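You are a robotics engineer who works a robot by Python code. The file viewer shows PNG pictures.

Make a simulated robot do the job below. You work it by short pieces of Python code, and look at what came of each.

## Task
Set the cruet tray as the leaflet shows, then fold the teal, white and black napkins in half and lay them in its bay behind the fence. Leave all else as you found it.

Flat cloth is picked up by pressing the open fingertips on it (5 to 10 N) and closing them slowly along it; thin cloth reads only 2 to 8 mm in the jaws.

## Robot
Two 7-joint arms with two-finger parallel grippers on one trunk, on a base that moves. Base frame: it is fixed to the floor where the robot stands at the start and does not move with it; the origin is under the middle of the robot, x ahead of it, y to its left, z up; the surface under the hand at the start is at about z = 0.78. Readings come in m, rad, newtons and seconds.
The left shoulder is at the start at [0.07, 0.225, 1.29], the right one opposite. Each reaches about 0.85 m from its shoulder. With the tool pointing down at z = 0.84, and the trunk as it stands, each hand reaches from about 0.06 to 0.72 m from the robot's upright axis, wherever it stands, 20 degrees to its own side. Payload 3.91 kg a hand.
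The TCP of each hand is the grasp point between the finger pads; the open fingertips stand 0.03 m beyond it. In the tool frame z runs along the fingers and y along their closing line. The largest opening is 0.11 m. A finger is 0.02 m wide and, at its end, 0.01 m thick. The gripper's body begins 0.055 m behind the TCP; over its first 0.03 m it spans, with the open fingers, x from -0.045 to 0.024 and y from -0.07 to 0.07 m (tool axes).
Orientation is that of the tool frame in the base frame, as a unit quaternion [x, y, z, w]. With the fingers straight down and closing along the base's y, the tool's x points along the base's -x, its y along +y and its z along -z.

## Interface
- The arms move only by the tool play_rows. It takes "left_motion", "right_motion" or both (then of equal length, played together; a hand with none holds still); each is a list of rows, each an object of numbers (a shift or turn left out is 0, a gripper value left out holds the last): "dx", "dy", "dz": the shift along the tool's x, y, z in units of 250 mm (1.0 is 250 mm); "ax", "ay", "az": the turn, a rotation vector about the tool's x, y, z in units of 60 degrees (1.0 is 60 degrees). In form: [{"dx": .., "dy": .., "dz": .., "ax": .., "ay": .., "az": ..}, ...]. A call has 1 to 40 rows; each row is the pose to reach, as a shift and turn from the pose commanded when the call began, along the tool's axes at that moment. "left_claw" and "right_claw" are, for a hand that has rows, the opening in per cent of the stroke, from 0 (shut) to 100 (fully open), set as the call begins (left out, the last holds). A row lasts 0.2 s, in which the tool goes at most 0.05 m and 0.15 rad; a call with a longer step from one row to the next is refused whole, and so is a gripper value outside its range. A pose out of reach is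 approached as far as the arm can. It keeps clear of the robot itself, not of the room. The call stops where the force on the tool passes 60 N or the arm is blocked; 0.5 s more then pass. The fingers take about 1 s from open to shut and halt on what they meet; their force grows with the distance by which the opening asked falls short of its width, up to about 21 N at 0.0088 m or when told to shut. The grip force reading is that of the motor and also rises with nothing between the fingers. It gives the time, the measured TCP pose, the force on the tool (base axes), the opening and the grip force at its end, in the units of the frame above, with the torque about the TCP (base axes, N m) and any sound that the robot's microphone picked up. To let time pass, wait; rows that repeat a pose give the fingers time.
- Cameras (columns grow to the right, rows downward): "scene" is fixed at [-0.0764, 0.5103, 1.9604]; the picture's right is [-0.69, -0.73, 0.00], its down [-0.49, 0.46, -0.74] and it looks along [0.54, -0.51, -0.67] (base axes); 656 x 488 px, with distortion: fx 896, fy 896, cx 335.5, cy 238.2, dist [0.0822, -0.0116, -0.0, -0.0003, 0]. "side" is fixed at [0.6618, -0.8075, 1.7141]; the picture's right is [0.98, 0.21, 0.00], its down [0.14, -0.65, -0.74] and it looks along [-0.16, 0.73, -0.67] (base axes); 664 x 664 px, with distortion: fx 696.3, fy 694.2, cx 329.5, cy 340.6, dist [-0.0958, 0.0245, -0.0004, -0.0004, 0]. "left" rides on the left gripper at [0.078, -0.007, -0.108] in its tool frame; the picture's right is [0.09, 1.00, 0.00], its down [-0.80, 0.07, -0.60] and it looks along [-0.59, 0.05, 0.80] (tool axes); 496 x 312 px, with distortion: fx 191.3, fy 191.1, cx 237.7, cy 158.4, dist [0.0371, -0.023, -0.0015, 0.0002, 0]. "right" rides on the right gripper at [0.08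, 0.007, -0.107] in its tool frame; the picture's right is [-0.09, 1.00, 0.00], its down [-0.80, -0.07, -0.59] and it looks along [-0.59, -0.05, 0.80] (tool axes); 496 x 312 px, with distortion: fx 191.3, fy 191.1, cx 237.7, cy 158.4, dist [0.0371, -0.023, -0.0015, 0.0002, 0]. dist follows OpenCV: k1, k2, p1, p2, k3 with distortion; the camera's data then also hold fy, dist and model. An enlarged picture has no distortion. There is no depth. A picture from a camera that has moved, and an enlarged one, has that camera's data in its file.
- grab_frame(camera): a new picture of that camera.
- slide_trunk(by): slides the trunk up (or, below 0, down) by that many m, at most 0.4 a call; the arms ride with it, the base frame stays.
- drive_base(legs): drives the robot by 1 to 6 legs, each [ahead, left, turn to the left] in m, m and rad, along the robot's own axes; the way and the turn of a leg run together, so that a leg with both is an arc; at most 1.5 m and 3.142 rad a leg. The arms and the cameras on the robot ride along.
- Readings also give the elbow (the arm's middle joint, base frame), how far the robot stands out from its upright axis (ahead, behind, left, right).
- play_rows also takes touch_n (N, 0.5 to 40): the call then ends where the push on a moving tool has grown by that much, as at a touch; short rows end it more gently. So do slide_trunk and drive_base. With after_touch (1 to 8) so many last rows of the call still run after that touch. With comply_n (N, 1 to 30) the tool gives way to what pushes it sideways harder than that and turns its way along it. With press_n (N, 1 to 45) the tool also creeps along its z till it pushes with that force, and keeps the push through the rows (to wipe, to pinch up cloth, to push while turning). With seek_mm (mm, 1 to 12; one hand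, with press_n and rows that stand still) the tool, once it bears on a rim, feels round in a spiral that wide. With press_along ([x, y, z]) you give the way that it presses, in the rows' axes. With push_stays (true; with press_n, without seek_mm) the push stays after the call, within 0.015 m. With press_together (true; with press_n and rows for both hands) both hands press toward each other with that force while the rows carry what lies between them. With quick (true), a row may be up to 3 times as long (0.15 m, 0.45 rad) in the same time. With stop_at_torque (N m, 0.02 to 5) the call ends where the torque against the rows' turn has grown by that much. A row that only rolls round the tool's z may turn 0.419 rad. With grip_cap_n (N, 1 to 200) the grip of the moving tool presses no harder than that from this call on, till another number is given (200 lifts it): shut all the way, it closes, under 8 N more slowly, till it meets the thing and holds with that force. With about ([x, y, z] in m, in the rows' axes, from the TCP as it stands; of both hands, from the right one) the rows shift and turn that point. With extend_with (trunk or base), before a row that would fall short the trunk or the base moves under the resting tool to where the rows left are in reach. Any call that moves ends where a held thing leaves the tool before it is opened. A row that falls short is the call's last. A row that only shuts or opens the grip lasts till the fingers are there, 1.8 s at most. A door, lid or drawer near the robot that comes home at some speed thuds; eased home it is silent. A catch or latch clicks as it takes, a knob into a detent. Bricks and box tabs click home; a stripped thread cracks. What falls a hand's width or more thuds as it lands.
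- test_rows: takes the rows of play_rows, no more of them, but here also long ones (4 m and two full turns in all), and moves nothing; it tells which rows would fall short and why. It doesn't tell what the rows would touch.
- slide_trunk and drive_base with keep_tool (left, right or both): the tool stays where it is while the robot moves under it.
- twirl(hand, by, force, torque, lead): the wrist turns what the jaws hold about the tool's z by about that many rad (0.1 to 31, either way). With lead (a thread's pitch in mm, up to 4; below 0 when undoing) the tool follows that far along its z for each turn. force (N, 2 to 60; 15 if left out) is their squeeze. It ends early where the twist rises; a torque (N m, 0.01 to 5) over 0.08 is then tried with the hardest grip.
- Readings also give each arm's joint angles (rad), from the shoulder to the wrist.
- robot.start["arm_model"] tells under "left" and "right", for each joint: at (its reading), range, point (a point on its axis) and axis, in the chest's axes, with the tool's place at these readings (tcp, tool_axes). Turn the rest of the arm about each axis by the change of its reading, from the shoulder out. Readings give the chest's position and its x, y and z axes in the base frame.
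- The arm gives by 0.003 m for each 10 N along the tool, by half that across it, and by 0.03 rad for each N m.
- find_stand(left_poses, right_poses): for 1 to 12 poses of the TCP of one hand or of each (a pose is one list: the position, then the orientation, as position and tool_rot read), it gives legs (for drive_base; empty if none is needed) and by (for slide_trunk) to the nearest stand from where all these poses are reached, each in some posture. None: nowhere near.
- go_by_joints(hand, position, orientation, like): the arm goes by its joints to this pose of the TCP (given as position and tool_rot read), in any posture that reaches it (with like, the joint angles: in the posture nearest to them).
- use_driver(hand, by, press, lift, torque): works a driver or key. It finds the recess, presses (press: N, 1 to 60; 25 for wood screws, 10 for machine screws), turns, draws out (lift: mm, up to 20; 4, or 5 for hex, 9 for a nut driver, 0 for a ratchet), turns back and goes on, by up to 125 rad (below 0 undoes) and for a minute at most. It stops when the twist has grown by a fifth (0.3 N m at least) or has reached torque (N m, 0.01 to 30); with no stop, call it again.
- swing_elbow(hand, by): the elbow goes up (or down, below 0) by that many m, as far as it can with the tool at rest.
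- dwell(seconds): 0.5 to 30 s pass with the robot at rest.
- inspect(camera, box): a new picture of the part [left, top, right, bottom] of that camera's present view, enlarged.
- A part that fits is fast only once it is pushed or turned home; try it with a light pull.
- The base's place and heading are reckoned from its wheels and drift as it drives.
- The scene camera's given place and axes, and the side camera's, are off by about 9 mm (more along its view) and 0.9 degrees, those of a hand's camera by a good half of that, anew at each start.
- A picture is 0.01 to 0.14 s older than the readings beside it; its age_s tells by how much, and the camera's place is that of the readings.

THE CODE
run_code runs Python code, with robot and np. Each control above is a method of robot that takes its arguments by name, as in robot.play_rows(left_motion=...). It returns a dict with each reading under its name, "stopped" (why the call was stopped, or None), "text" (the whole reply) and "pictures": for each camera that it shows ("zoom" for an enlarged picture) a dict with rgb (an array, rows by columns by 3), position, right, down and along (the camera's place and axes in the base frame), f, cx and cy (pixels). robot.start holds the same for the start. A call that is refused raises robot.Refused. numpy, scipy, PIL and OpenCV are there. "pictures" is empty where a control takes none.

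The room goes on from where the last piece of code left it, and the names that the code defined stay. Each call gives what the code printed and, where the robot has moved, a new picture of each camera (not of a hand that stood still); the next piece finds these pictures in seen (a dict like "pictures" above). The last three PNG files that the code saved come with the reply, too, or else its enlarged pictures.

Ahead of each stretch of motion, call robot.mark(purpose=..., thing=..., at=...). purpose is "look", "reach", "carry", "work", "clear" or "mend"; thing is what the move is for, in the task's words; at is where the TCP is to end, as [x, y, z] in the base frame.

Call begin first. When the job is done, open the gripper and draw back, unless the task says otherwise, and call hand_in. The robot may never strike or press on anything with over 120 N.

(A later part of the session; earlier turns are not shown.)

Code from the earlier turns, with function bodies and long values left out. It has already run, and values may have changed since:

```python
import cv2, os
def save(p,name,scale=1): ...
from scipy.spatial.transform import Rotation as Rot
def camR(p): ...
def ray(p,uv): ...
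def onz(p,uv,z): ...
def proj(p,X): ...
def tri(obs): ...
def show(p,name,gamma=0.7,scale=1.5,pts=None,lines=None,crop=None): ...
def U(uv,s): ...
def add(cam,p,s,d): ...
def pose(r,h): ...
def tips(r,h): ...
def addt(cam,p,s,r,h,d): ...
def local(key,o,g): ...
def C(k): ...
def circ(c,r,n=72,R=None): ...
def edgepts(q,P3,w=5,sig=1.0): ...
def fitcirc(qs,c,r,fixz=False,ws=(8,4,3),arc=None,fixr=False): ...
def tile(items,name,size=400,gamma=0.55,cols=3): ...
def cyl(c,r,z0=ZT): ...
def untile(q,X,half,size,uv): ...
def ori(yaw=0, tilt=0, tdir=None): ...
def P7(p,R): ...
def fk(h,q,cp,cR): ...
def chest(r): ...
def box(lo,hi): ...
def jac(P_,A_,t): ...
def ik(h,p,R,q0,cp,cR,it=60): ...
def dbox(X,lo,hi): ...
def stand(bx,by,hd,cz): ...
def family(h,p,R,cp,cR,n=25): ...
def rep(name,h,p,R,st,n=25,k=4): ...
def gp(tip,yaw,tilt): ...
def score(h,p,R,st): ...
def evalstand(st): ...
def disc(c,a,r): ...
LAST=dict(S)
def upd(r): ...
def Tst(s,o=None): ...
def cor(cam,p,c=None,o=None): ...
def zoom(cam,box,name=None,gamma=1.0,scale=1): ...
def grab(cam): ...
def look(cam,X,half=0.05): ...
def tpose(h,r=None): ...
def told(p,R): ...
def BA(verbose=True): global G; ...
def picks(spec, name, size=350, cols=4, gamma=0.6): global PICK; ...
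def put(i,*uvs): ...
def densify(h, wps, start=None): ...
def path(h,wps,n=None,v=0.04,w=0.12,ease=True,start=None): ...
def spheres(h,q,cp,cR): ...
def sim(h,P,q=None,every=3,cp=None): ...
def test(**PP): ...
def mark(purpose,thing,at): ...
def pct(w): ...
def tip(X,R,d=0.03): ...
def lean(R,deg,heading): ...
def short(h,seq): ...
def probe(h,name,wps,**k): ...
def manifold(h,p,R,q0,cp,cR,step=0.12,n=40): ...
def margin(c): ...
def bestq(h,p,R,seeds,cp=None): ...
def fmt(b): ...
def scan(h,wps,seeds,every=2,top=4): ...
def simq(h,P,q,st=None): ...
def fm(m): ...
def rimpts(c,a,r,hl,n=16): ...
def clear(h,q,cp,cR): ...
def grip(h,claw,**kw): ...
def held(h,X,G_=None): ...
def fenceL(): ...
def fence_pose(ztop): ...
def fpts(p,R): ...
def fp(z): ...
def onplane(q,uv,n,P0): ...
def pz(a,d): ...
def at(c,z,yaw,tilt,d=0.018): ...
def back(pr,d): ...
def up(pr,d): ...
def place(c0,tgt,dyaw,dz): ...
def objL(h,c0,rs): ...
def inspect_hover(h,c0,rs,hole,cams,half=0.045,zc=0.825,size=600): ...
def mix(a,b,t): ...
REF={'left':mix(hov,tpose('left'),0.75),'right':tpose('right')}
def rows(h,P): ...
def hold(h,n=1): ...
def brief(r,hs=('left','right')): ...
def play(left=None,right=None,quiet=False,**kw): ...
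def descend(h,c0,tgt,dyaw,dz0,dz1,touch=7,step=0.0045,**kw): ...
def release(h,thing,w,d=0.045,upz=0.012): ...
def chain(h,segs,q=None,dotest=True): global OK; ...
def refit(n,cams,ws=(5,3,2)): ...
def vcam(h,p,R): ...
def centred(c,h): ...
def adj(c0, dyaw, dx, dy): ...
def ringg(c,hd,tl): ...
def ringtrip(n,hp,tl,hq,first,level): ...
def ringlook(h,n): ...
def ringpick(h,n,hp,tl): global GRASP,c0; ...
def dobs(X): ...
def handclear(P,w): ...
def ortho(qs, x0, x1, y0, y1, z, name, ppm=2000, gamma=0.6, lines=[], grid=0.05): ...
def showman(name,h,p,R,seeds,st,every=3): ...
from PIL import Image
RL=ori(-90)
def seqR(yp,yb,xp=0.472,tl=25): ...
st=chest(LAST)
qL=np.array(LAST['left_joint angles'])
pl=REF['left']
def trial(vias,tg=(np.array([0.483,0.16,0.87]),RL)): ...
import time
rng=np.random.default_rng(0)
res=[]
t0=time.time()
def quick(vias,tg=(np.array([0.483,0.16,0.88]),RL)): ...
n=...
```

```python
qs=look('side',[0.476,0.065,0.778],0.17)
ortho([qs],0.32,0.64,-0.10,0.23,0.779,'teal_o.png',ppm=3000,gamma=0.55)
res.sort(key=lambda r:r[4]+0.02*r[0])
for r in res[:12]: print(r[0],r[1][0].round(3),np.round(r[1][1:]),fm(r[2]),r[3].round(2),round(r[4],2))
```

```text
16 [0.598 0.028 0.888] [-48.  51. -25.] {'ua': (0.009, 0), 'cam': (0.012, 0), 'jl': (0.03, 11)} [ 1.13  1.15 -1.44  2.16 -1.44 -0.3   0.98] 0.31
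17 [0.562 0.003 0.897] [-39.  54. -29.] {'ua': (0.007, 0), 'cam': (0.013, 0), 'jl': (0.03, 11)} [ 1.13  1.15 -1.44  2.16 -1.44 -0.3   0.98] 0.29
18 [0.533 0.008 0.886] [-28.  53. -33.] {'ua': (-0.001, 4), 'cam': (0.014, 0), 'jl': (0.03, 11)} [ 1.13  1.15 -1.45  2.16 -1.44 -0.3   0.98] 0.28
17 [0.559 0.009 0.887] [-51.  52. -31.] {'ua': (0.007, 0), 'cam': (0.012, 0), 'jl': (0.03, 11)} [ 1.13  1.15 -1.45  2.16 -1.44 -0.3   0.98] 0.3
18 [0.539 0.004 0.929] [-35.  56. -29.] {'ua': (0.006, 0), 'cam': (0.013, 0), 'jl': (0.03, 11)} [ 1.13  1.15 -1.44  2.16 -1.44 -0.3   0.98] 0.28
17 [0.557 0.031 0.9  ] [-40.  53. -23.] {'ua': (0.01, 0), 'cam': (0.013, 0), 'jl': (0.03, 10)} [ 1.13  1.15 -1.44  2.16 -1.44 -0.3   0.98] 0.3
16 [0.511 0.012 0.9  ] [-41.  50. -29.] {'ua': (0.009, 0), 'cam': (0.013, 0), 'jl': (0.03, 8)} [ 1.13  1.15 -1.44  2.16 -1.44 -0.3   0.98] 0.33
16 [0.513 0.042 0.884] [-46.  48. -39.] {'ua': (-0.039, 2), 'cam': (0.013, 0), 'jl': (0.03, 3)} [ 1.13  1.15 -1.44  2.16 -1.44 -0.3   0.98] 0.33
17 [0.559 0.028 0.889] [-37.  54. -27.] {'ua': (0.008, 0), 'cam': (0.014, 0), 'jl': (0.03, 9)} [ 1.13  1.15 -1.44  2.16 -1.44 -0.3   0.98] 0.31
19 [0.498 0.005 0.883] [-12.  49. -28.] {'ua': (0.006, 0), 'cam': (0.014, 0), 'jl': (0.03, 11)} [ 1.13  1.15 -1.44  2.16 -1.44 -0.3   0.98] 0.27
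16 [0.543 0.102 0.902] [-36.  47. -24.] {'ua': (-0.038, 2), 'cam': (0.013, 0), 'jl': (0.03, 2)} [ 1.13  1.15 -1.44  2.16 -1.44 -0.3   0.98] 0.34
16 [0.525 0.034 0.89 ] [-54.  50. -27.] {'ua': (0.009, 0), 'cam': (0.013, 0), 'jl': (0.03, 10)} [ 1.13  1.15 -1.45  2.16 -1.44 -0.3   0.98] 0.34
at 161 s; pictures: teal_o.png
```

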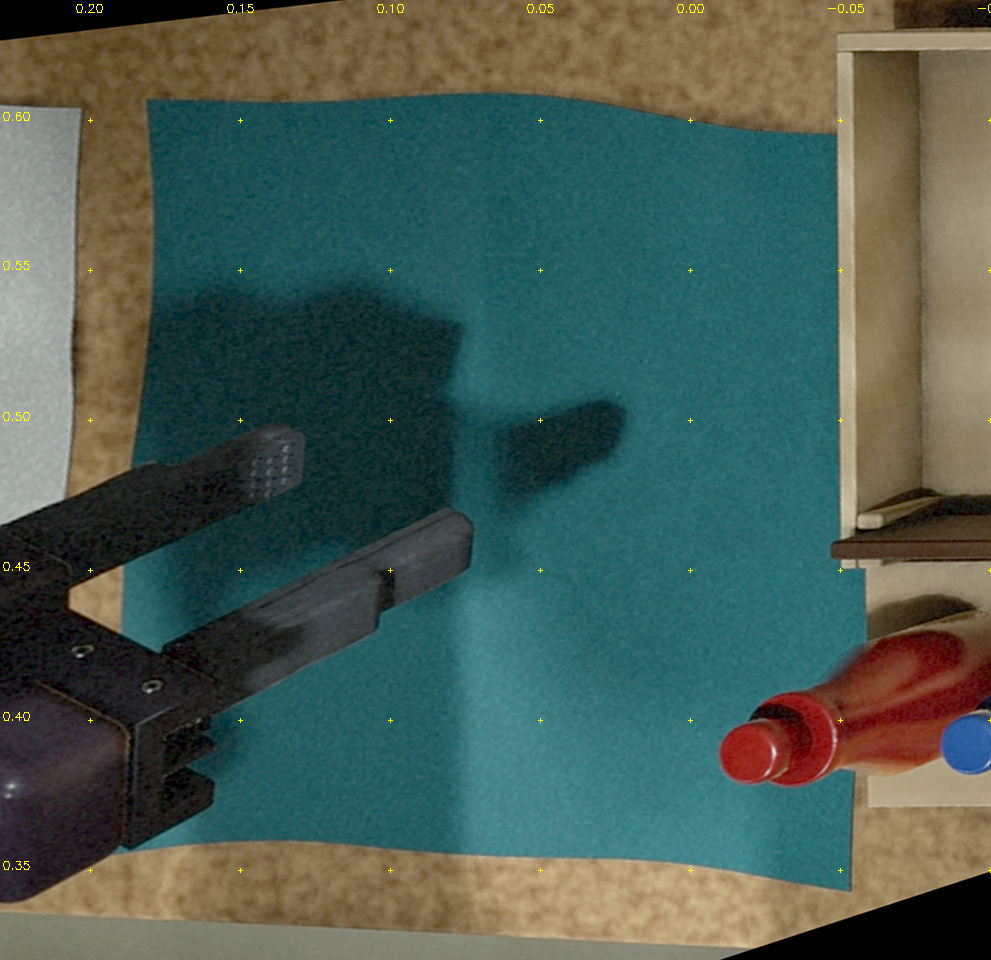

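```python
pr=REF['right']
Pret=path('right',[(*up(back(pr,0.01),0.02),0.01,0.6),(*up(back(pr,0.025),0.038),0.01,0.8),(*up(back(pr,0.028),0.065),0,1)])
print(len(Pret),[p.round(3) for p,R in Pret]); m,Qr=simq('right',Pret,np.array(LAST['right_joint angles'])); print(fm(m), handclear(Pret,0.051))
GL=np.array([0.4825,0.159,0.8075]); GR=np.array([0.472,-0.037,0.8075]); RLt=ori(-93); RRt=ori(87)
n=22
PR=path('right',[(np.array([0.475,-0.30,0.955]),ori(82,25),0.05,1),(np.array([0.485,-0.075,0.945]),RRt,0.04,1),(GR+[0,0,0.045],RRt,0,1)],n=n,start=Pret[-1])
PL=path('left',[(np.array([0.525,0.035,0.895]),ori(-38,51,-22),0.04,1),(GL+[0,0,0.045],RLt,0,1)],n=n)
m,Q=simq('right',PR,Qr[-1]); print(fm(m),Q[-1].round(2),np.abs(np.diff(np.array(Q),axis=0)).max(),handclear(PR,0.051))
m,Q2=simq('left',PL,qL); print(fm(m),Q2[-1].round(2),np.abs(np.diff(np.array(Q2),axis=0)).max(),handclear(PL,0.051))
for i in range(n): print(i,PL[i][0].round(3),Q2[i].round(2),PR[i][0].round(3),Q[i].round(2))
r=test(left=[REF['left']]*len(Pret)+PL,right=Pret+PR)
```

```text
5 [array([ 0.421, -0.371,  0.869]), array([ 0.42 , -0.375,  0.884]), array([ 0.418, -0.383,  0.907]), array([ 0.417, -0.387,  0.931]), array([ 0.417, -0.388,  0.945])]
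{'jl': (0.247, 4)} {'cam': (0.126, 0), 'body': (0.064, 0), 'fing': (0.011, 0)}
{'ua': (0.027, 21), 'jl': (0.03, 7)} [ 1.41  0.06 -1.84  1.72 -1.32 -0.2   1.71] 0.26539056877556466 {'cam': (0.055, 21), 'body': (0.039, 21), 'fing': (0.019, 15)}
{'ua': (0.009, 0), 'cam': (0.012, 0), 'jl': (0.03, 15)} [ 0.91  1.12 -1.28  2.1  -1.44 -0.39  0.86] 0.20941727027895884 {'cam': (0.173, 0), 'body': (0.085, 0), 'fing': (0.083, 0)}
0 [0.487 0.021 0.899] [-0.47 -0.1  -0.13  2.39 -0.6  -1.55  0.16] [ 0.422 -0.381  0.946] [ 0.37  2.02 -1.09  2.28 -0.34  0.56  0.67]
1 [0.492 0.023 0.898] [-0.49 -0.03 -0.12  2.39 -0.61 -1.45  0.19] [ 0.43  -0.369  0.947] [ 0.37  1.99 -1.01  2.31 -0.42  0.48  0.71]
2 [0.498 0.025 0.898] [-0.5   0.1  -0.14  2.4  -0.59 -1.31  0.26] [ 0.44  -0.353  0.949] [ 0.36  1.92 -0.9   2.34 -0.53  0.39  0.77]
3 [0.505 0.028 0.897] [-0.49  0.31 -0.19  2.4  -0.48 -1.17  0.32] [ 0.45  -0.338  0.951] [ 0.34  1.83 -0.77  2.35 -0.68  0.3   0.83]
4 [0.511 0.03  0.896] [-0.49  0.5  -0.28  2.4  -0.28 -1.04  0.31] [ 0.46  -0.321  0.952] [ 0.33  1.68 -0.63  2.36 -0.88  0.2   0.88]
5 [0.517 0.032 0.896] [-0.5   0.6  -0.33  2.39 -0.11 -0.92  0.23] [ 0.468 -0.301  0.953] [ 0.36  1.46 -0.53  2.35 -1.14  0.08  0.94]
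6 [0.522 0.039 0.894] [-0.52  0.64 -0.3   2.37 -0.12 -0.82  0.2 ] [ 0.473 -0.281  0.953] [ 0.45  1.25 -0.53  2.33 -1.38 -0.04  1.02]
7 [0.52  0.048 0.89 ] [-0.5   0.69 -0.23  2.37 -0.3  -0.81  0.3 ] [ 0.476 -0.26   0.953] [ 0.69  1.16 -0.76  2.33 -1.44 -0.1   1.12]
8 [0.518 0.057 0.888] [-0.47  0.72 -0.17  2.36 -0.51 -0.82  0.43] [ 0.478 -0.239  0.952] [ 0.94  1.09 -1.02  2.32 -1.43 -0.12  1.23]
9 [0.515 0.065 0.885] [-0.41  0.74 -0.13  2.35 -0.71 -0.81  0.54] [ 0.479 -0.219  0.951] [ 1.11  1.   -1.21  2.3  -1.44 -0.14  1.33]
10 [0.512 0.073 0.882] [-0.35  0.77 -0.11  2.33 -0.89 -0.8   0.64] [ 0.48  -0.198  0.95 ] [ 1.26  0.89 -1.36  2.27 -1.43 -0.15  1.43]
11 [0.509 0.082 0.879] [-0.28  0.79 -0.12  2.31 -1.04 -0.78  0.72] [ 0.48  -0.177  0.95 ] [ 1.34  0.78 -1.46  2.24 -1.44 -0.15  1.52]
12 [0.506 0.09  0.876] [-0.2   0.82 -0.14  2.29 -1.17 -0.76  0.77] [ 0.481 -0.156  0.949] [ 1.43  0.66 -1.54  2.19 -1.43 -0.13  1.59]
13 [0.503 0.098 0.873] [-0.13  0.83 -0.17  2.26 -1.29 -0.73  0.81] [ 0.482 -0.135  0.948] [ 1.48  0.54 -1.6   2.13 -1.44 -0.11  1.65]
14 [0.5   0.107 0.87 ] [-0.06  0.85 -0.2   2.24 -1.39 -0.71  0.84] [ 0.483 -0.114  0.947] [ 1.53  0.42 -1.65  2.07 -1.43 -0.08  1.7 ]
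15 [0.498 0.115 0.868] [ 0.03  0.9  -0.29  2.21 -1.44 -0.66  0.86] [ 0.484 -0.093  0.943] [ 1.56  0.31 -1.68  1.99 -1.44 -0.06  1.73]
16 [0.495 0.123 0.865] [ 0.16  0.99 -0.44  2.19 -1.44 -0.6   0.88] [ 0.483 -0.076  0.932] [ 1.55  0.22 -1.7   1.92 -1.44 -0.07  1.75]
17 [0.492 0.132 0.862] [ 0.32  1.05 -0.61  2.17 -1.44 -0.54  0.89] [ 0.481 -0.063  0.915] [ 1.52  0.17 -1.73  1.86 -1.42 -0.1   1.74]
18 [0.489 0.14  0.859] [ 0.49  1.1  -0.81  2.15 -1.44 -0.49  0.89] [ 0.478 -0.055  0.896] [ 1.49  0.13 -1.77  1.82 -1.39 -0.13  1.74]
19 [0.486 0.149 0.856] [ 0.68  1.12 -1.02  2.13 -1.44 -0.45  0.88] [ 0.475 -0.047  0.877] [ 1.45  0.1  -1.8   1.78 -1.36 -0.16  1.73]
20 [0.484 0.155 0.854] [ 0.83  1.12 -1.19  2.11 -1.44 -0.41  0.87] [ 0.473 -0.041  0.861] [ 1.43  0.07 -1.82  1.74 -1.33 -0.18  1.71]
21 [0.482 0.159 0.852] [ 0.91  1.12 -1.28  2.1  -1.44 -0.39  0.86] [ 0.472 -0.037  0.852] [ 1.41  0.06 -1.84  1.72 -1.32 -0.2   1.71]
test: every row is in reach
at 161 s; pictures: scene, side
```

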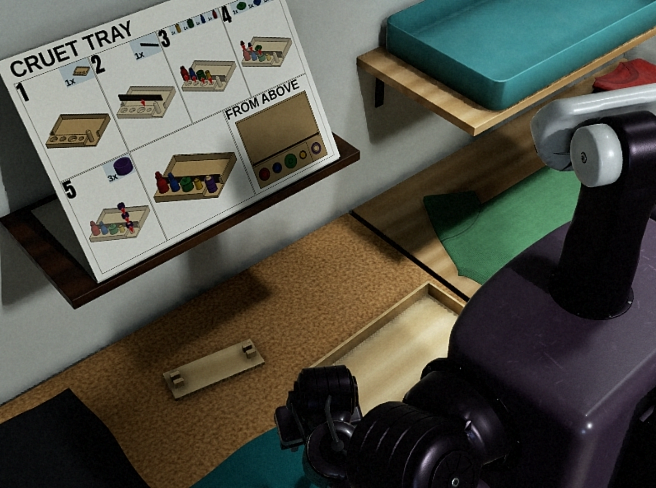

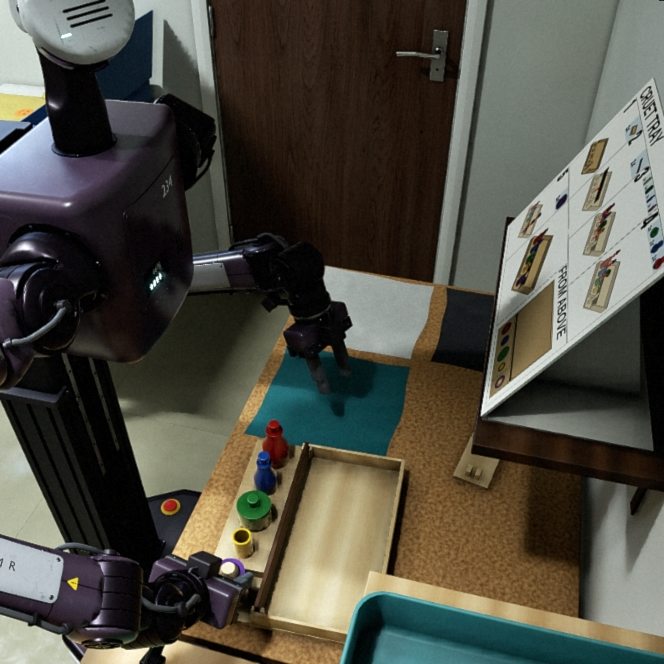

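```python
mark('clear','ring',Pret[-1][0])
grip('right',pct(0.051))
play(right=Pret)
qs=look('side',[0.422,-0.30,0.83],0.12)
tile([(qs,np.array([0.422,-0.33,0.83]),0.07,[])],'rings_after.png',size=600)
```

```text
t 161.2 stopped: 
  right F [0.8, -0.7, 1.4] T [-0.15, 0.05, 0.53] open 0.0511 grip 0.0 elbow [0.206, -0.612, 1.28] q [0.276, 1.758, -1.18, 2.129, -0.295, 0.429, 0.545]
   true [ 0.4212 -0.3693  0.8594] err mm [ 0.1 -0.3 -0.7] deg [ 0.18  0.2  -0.41]
t 162.6 stopped: 
  right F [1.7, 0.1, -0.7] T [-0.03, 0.08, 0.31] open 0.0511 grip 0.0 elbow [0.172, -0.588, 1.36] q [0.37, 2.054, -1.14, 2.288, -0.29, 0.59, 0.654]
   true [ 0.4163 -0.3881  0.9455] err mm [-0.7  0.3  0.6] deg [-0.3  -0.16 -0.05]
at 163 s; pictures: scene, right, side, rings_after.png
```

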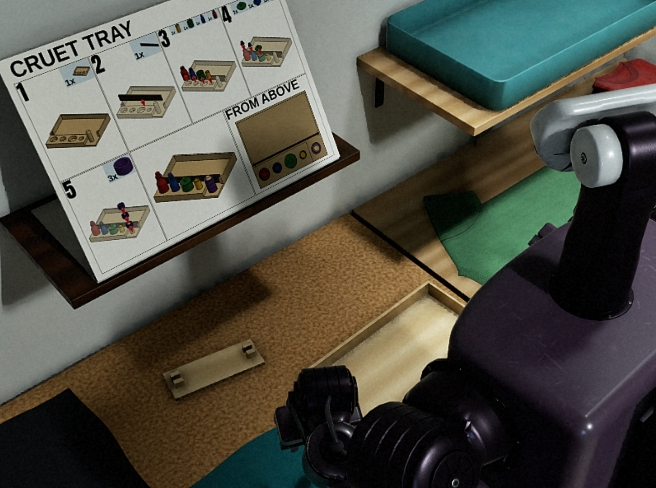

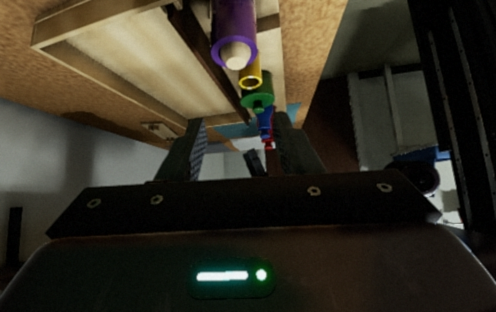

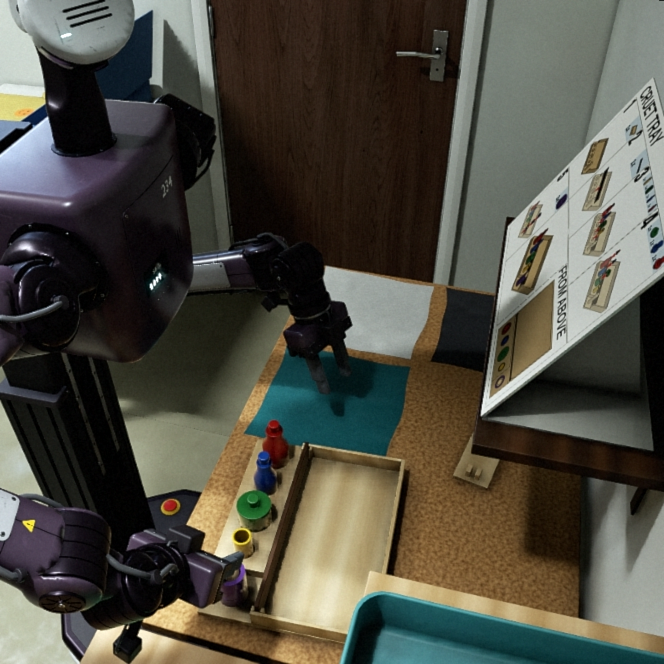

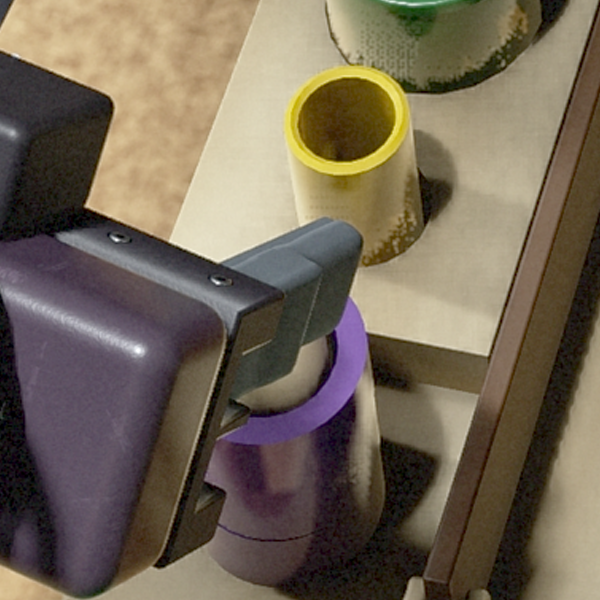

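```python
n=22
PR=path('right',[(np.array([0.48,-0.30,0.957]),ori(82,25),0.05,1),(np.array([0.497,-0.07,0.95]),RRt,0.04,1),(GR+[0,0,0.03],RRt,0,1)],n=n)
PL=path('left',[(np.array([0.525,0.035,0.895]),ori(-38,51,-22),0.04,1),(GL+[0,0,0.03],RLt,0,1)],n=n)
m,Q=simq('right',PR,np.array(LAST['right_joint angles'])); print(fm(m),Q[-1].round(2),handclear(PR,0.051))
m,Q2=simq('left',PL,np.array(LAST['left_joint angles'])); print(fm(m),Q2[-1].round(2))
r=test(left=PL,right=PR)
if r['text'].startswith('every'):
    mark('reach','teal napkin',GR+[0,0,0.03])
    play(left=PL,right=PR,right_claw=pct(0.046))
    ortho([cor('left',grab('left')),cor('right',grab('right'))],0.32,0.64,-0.10,0.23,0.779,'teal_o.png',ppm=1800,gamma=0.55)
```

```text
{'ua': (0.027, 21), 'jl': (0.03, 6)} [ 1.39  0.05 -1.87  1.69 -1.29 -0.21  1.69] {'cam': (0.041, 21), 'body': (0.035, 20), 'fing': (0.028, 19)}
{'ua': (0.009, 0), 'cam': (0.012, 0), 'jl': (0.03, 15)} [ 0.79  1.09 -1.19  2.06 -1.44 -0.45  0.82]
test: every row is in reach
t 168.1 stopped: 
  left F [0.4, 0.3, -0.3] T [-0.12, 0.3, -0.29] open 0.0462 grip 0.0 elbow [0.315, 0.394, 1.131] q [0.71, 1.094, -1.096, 2.082, -1.461, -0.471, 0.82]
  right F [-0.7, 0.0, 1.1] T [0.16, -0.14, 0.11] open 0.0458 grip 0.0 elbow [0.508, -0.293, 1.221] q [1.532, -0.009, -2.005, 1.733, -1.152, -0.108, 1.78]
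   true [0.4821 0.1586 0.837 ] err mm [-0.4 -0.4 -0.5] deg [-0.17 -0.16  0.13]
   true [ 0.4716 -0.0369  0.8369] err mm [-0.4  0.1 -0.6] deg [-0.24  0.09 -0.03]
at 168 s; pictures: scene, right, left, side, teal_o.png
```

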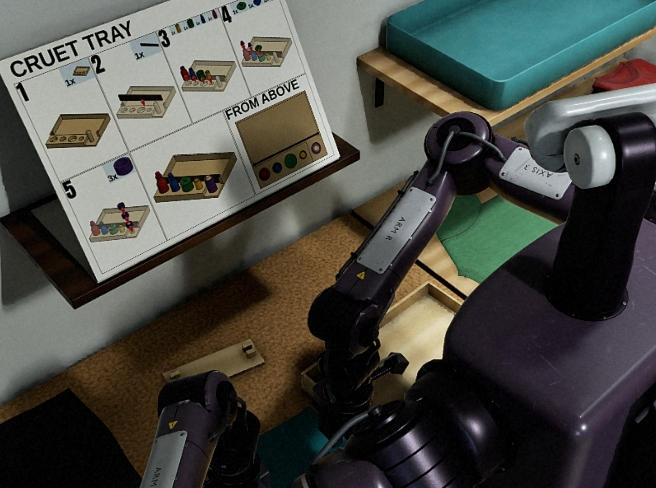

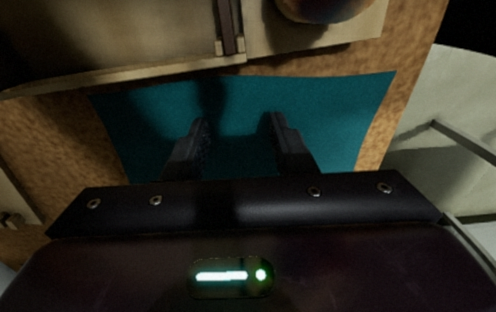

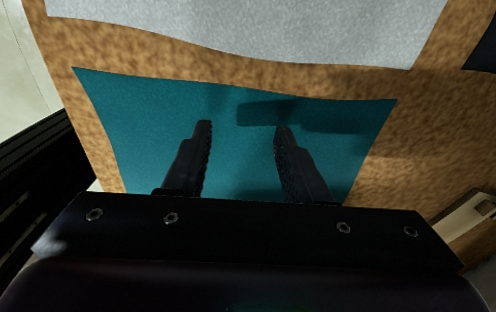

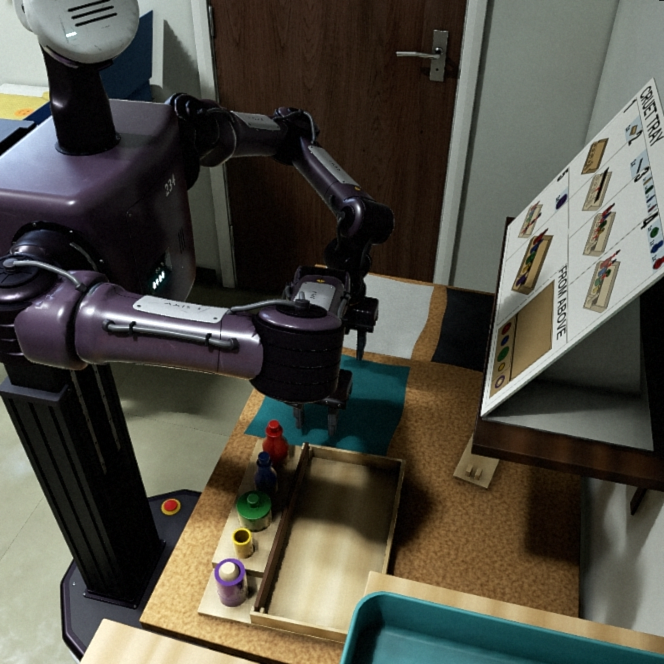

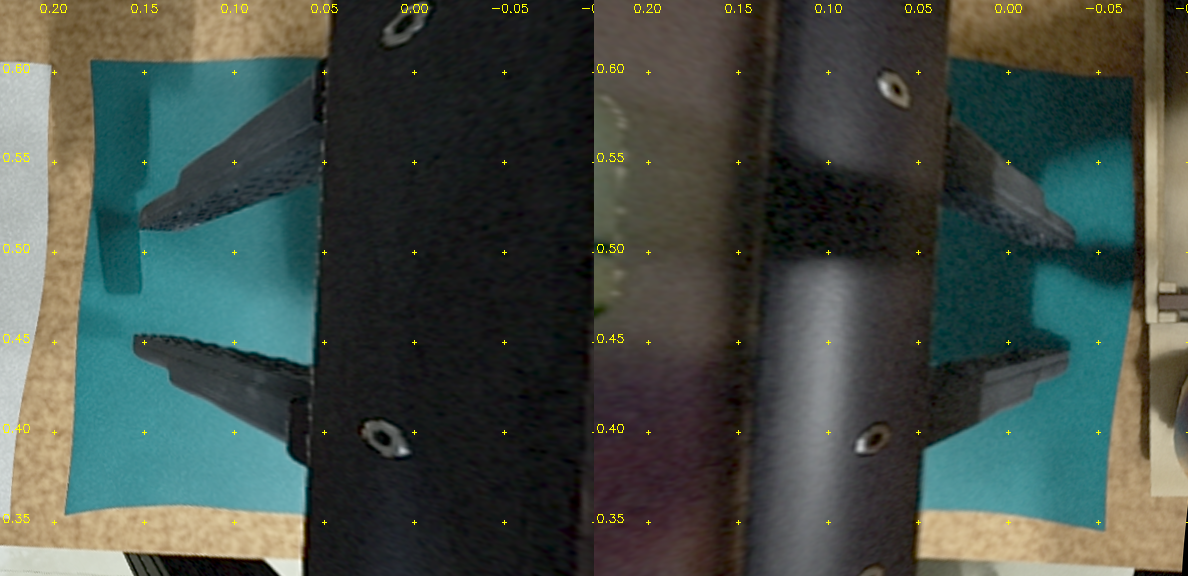

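```python
GR=np.array([0.4735,-0.041,0.8075])
def pair(c,yaw=0,tilt=0,sep=0.2002,tipc=True):
    # c: middle of the two fingertip points; returns TCP poses (left,right)
    d=Rot.from_euler('z',yaw,degrees=True).apply([0,sep/2,0]); out=[]
    for s,y0 in((1,-90),(-1,90)):
        R=ori(y0+yaw); R=lean(R,tilt,180+yaw) if tilt else R
        out.append(tip(np.array(c,float)+s*d,R))
    return out
def path2(wps,v=0.04,n=None,start=None,sep=0.2002):
    # wps: (centre,yaw,tilt,blend,speed)
    WL=[];WR=[]
    for c,yaw,tl,b,s in wps:
        l,r=pair(c,yaw,tl,sep); WL.append((*l,b,s)); WR.append((*r,b,s))
    sl,sr=(None,None) if start is None else start
    if n is None: n=max(len(path('left',WL,v=v,start=sl)),len(path('right',WR,v=v,start=sr)))
    return path('left',WL,n=n,start=sl),path('right',WR,n=n,start=sr)
c0=(GL+GR)/2-[0,0,0.03]; yaw0=-np.degrees(np.arctan2(GL[0]-GR[0],GL[1]-GR[1])); print(c0,yaw0,np.linalg.norm(GL-GR))
PLa,PRa=path2([(c0,yaw0,0,0,1),(c0+[0.0,0,0.11],yaw0,0,0.04,1),([0.52,0.04,0.955],-1,0,0.03,1),([0.52,-0.237,0.955],0,0,0.0,1),([0.49,-0.237,0.90],0,0,0,1),([0.585,-0.237,0.797],0,15,0,1)])
print(len(PLa))
for h,P in(('left',PLa),('right',PRa)):
    m,Q=simq(h,P,np.array(LAST[h+'_joint angles'])); print(h,fm(m),Q[-1].round(2),np.abs(np.diff(np.array(Q),axis=0)).max(),handclear(P,0.005))
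r=test(left=PLa,right=PRa)
```

```text
[0.478  0.059  0.7775] -2.5765718302688327 0.2002023975880409
20
left {'ua': (0.015, 19), 'jl': (0.03, 1)} [ 1.46 -0.15 -2.04  0.97 -1.24  0.4   1.16] 0.30951867835818914 {'cam': (0.101, 19), 'body': (0.052, 19), 'fing': (0.016, 19)}
right {'ua': (0.023, 0), 'jl': (0.072, 13)} [ 1.57  0.65 -2.13  1.44 -1.2   0.26  0.78] 0.20594850206300808 {'cam': (0.027, 0), 'body': (0.033, 1), 'fing': (0.016, 19)}
test: every row is in reach
at 168 s; pictures: scene, side
```

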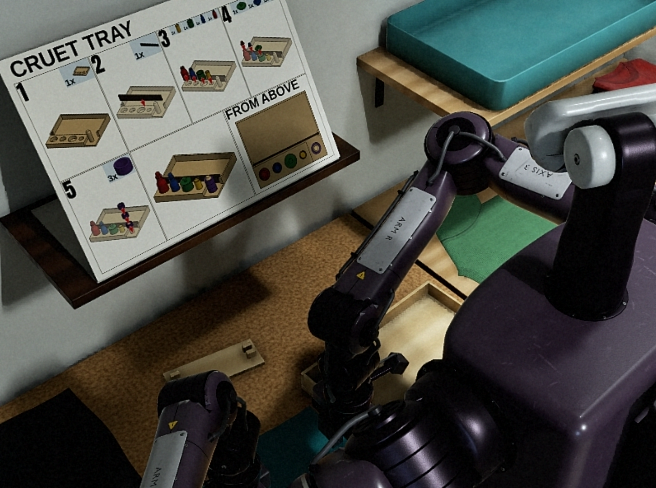

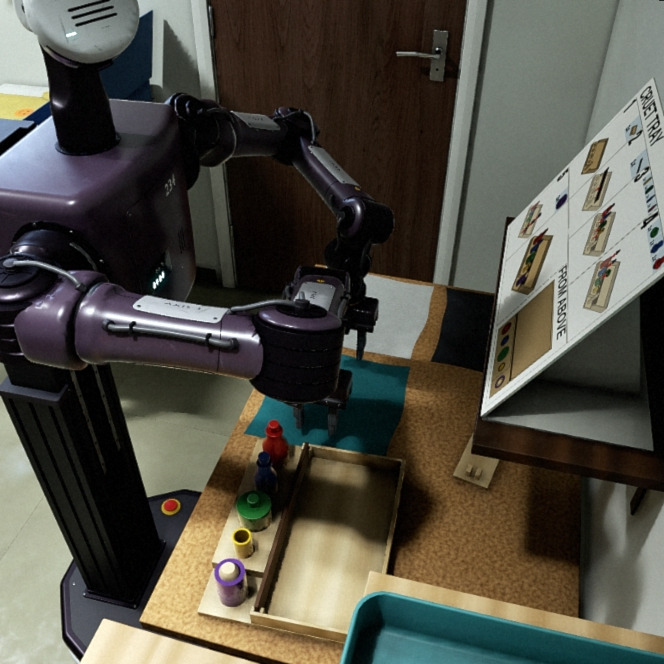

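```python
import sys
PLd,PRd=path2([(c0+[0,0,0.004],yaw0,0,0,1)],n=4)
mark('reach','teal napkin',GR)
play(left=PLd,right=PRd)
r=play(left=hold('left',5),right=hold('right',5),press_n=7)
print(r['text'][:1500])
```

```text
t 169.4 stopped: 
  left F [-0.5, -0.7, 2.6] T [-0.02, 0.16, 0.09] open 0.0462 grip 0.0 elbow [0.324, 0.394, 1.138] q [0.812, 1.096, -1.288, 2.032, -1.335, -0.473, 0.78]
  right F [-0.2, -0.2, 2.9] T [0.17, -0.09, 0.14] open 0.0458 grip 0.1 elbow [0.507, -0.293, 1.207] q [1.492, -0.009, -2.051, 1.698, -1.103, -0.145, 1.737]
   true [0.4829 0.1586 0.8117] err mm [ 0.4 -0.4  0.2] deg [-0.16  0.   -0.29]
   true [ 0.4735 -0.0413  0.8114] err mm [-0.  -0.3 -0.1] deg [-0.   -0.16  0.03]
t 170.6 stopped: 
  left F [-0.8, 0.0, 6.8] T [-0.04, 0.2, 0.08] open 0.0462 grip 0.1 elbow [0.324, 0.394, 1.137] q [0.81, 1.093, -1.288, 2.028, -1.333, -0.475, 0.778]
  right F [-1.0, -1.4, 9.9] T [0.09, 0.02, 0.11] open 0.0458 grip 0.1 elbow [0.507, -0.293, 1.207] q [1.491, -0.01, -2.051, 1.691, -1.103, -0.141, 1.733]
   true [0.4828 0.1585 0.8112] err mm [ 0.  -0.3 -0.4] deg [ 0.09 -0.16 -0.12]
   true [ 0.4737 -0.0412  0.8112] err mm [ 0.2 -0.  -0.2] deg [-0.08  0.02  0.01]
time: 170.6
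left_position: [0.4805, 0.1593, 0.8112]
left_tool_rot: [0.724, 0.69, 0.001, 0.001]
left_wrist_force: [-0.8, 0.0, 6.8]
left_mean force: [-0.19, 0.3, 6.18]
left_ft_torque: [-0.04, 0.2, 0.08]
left_opening: 0.0462
left_grip_force: 0.1
left_joint angles: [0.81, 1.093, -1.288, 2.028, -1.333, -0.475, 0.778]
left_elbow: [0.324, 0.394, 1.137]
right_position: [0.4718, -0.0404, 0.8112]
right_tool_rot: [-0.692, 0.722, -0.001, 0.0]
right_wrist_force: [-1.0, -1.4, 9.9]
right_mean force: [-0.68, -0.82, 6.23]
right_ft_torque: [0.09, 0.02, 0.11]
right_opening: 0.0458
right_grip_force: 0.1
right_joint angles: [1.491, -0.01, -2.051, 1.691, -1.103, -0.141, 1.733]
right_elbow: [0.507, -0.293, 1.207]
left joints allow a turn about the tool's z of: [3.84, -2.269]
right joints allow a turn about the tool's z of: [1.396, -2.793]
trunk travel left (down, up): [-0.736, 0.204]
robot x, y, heading: [0.14, -0.0864, 0.001]
stands out: [0.43, 0.26, 0.56, 0.29]
chest position: [0.1417, -0.0876, 1.2401]
chest axes: [[1.0, 0.0011, -0.0028], [-0.0011, 1.0, -0.0013], [0.0028, 0.0013, 1.0]]
at 171 s; pictures: scene, right, left, side
```

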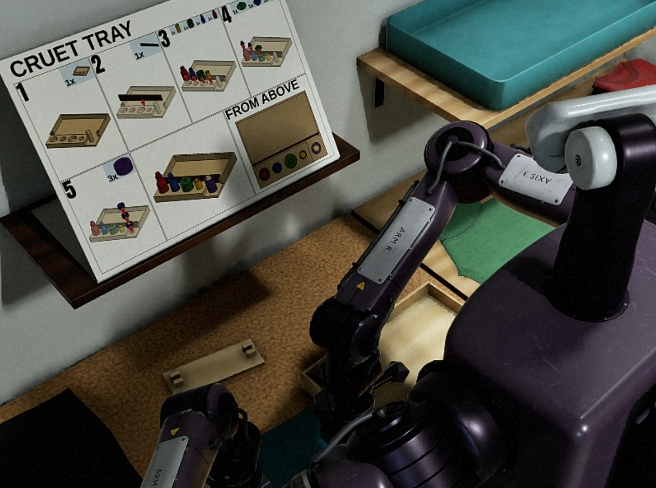

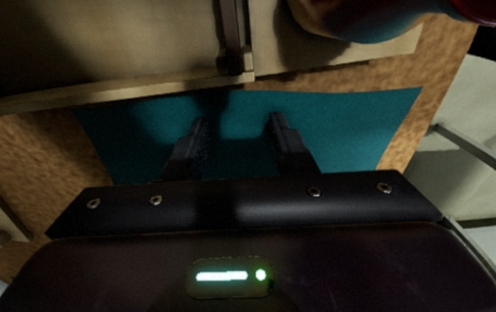

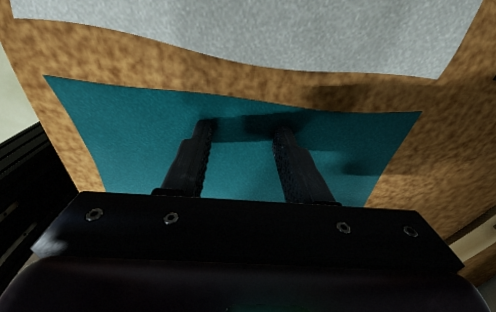

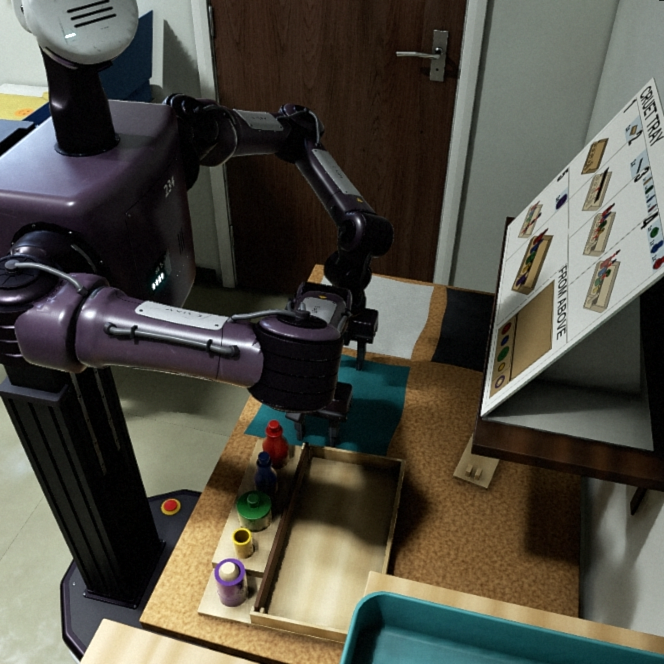

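```python
mark('work','teal napkin',GR)
r=play(left=hold('left',1),right=hold('right',1),press_n=7,left_claw=0,right_claw=0,grip_cap_n=7)
def views(name,X,half=0.15,size=520):
    it=[(look('side',X,half),np.array(X),half,[])]
    tile(it,name,size=size*2 if len(it)==1 else size)
def hands(name,gamma=0.6):
    ims=[]
    for h in('left','right'):
        a=np.asarray(robot.inspect(camera=h,box=[20,0,476,220])['pictures']['zoom']['rgb']); a=(255*(a/255.)**gamma).astype(np.uint8)
        ims.append(cv2.resize(a,(1000,int(1000*220/456)),interpolation=cv2.INTER_CUBIC))
    Image.fromarray(np.vstack(ims)).save(name)
hands('hands.png')
```

```text
t 175.5 stopped: 
  left F [0.0, -0.4, 7.3] T [0.09, 0.12, 0.07] open 0.0021 grip 6.3 elbow [0.324, 0.393, 1.137] q [0.81, 1.091, -1.286, 2.026, -1.339, -0.473, 0.787]
  right F [-1.1, 0.6, 6.2] T [0.22, -0.39, 0.02] open 0.0032 grip 6.9 elbow [0.507, -0.294, 1.206] q [1.487, -0.005, -2.047, 1.689, -1.101, -0.14, 1.721]
   true [0.4826 0.1581 0.8111] err mm [-0.2 -0.4 -0.1] deg [-0.08  0.25  0.32]
   true [ 0.4738 -0.0401  0.8113] err mm [0.1 1.1 0.1] deg [0.33 0.15 0.16]
at 176 s; pictures: scene, right, left, side, hands.png
```

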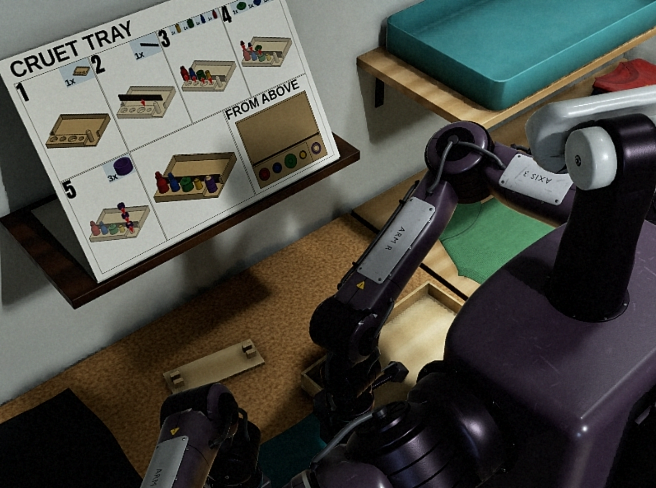

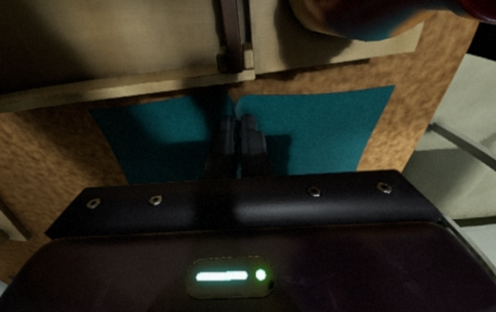

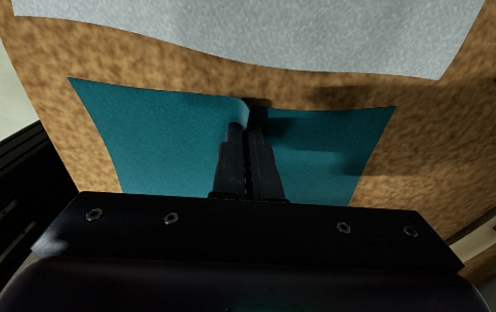

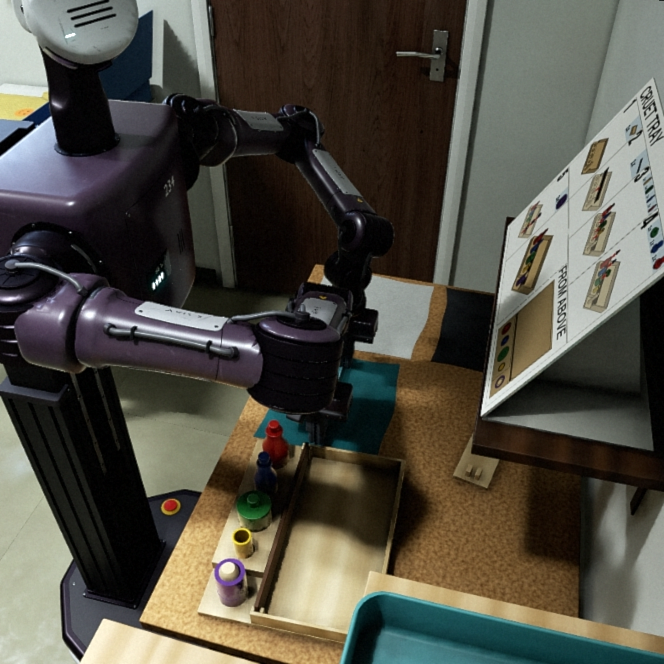

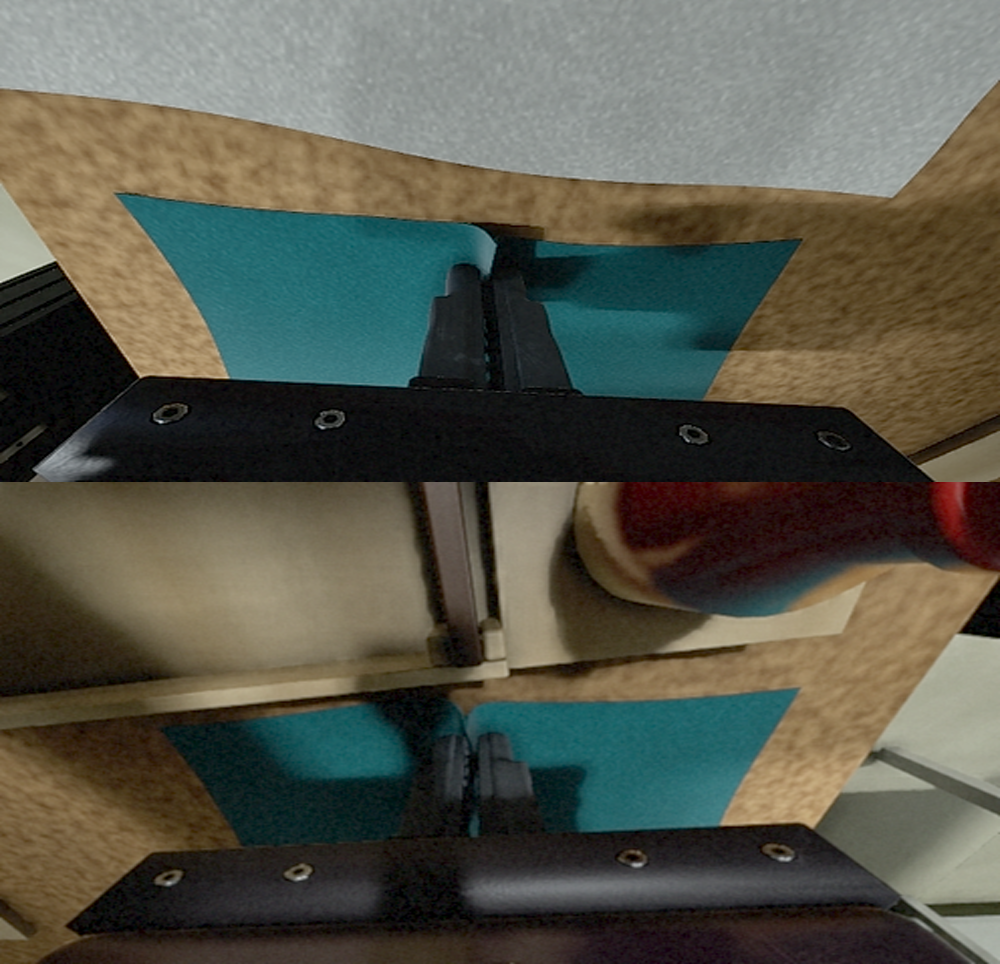

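```python
ortho([cor('left',grab('left')),cor('right',grab('right'))],0.34,0.62,-0.10,0.23,0.779,'teal_o.png',ppm=1800,gamma=0.55)
print(REF['left'][0],REF['right'][0])
```

```text
[0.4826 0.1581 0.8111] [ 0.4738 -0.0401  0.8113]
at 176 s; pictures: teal_o.png
```

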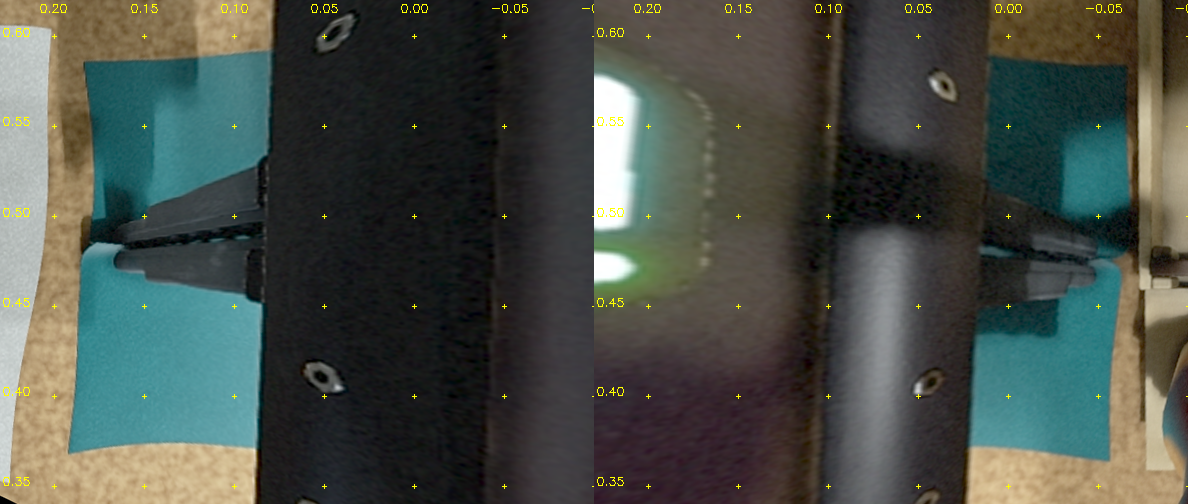

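```python
SEP=0.199
c1=(REF['left'][0]+REF['right'][0])/2-[0,0,0.03]
PLa,PRa=path2([(c1+[0,0,0.02],yaw0,0,0.005,0.5),(c1+[0.0,0,0.105],yaw0,0,0.04,1),([0.505,0.05,0.955],0,0,0.0,1)],v=0.025,sep=SEP)
print(len(PLa))
r=test(left=PLa,right=PRa)
if r['text'].startswith('every'):
    mark('work','teal napkin',PRa[-1][0])
    play(left=PLa,right=PRa,grip_cap_n=200,left_claw=0,right_claw=0)
    hands('hands.png')
    views('v.png',[0.505,0.05,0.9],0.17)
```

```text
10
test: every row is in reach
t 178.0 stopped: 
  left F [0.1, -3.5, -0.3] T [-0.06, 0.21, -0.09] open 0.0021 grip 20.5 elbow [0.354, 0.395, 1.279] q [1.873, 1.105, -1.873, 2.267, -1.461, 0.08, 1.15]
  right F [-1.4, 2.7, -0.8] T [0.08, -0.27, 0.02] open 0.0021 grip 21.2 elbow [0.493, -0.325, 1.335] q [1.913, 0.101, -1.859, 1.883, -1.229, 0.244, 1.775]
   true [0.5041 0.1496 0.9836] err mm [-0.9  0.1 -1.4] deg [-0.08 -0.08  0.05]
   true [ 0.5047 -0.0494  0.983 ] err mm [-0.3  0.1 -2. ] deg [-0.16  0.   -0.11]
at 179 s; pictures: scene, right, left, side, hands.png, v.png
```

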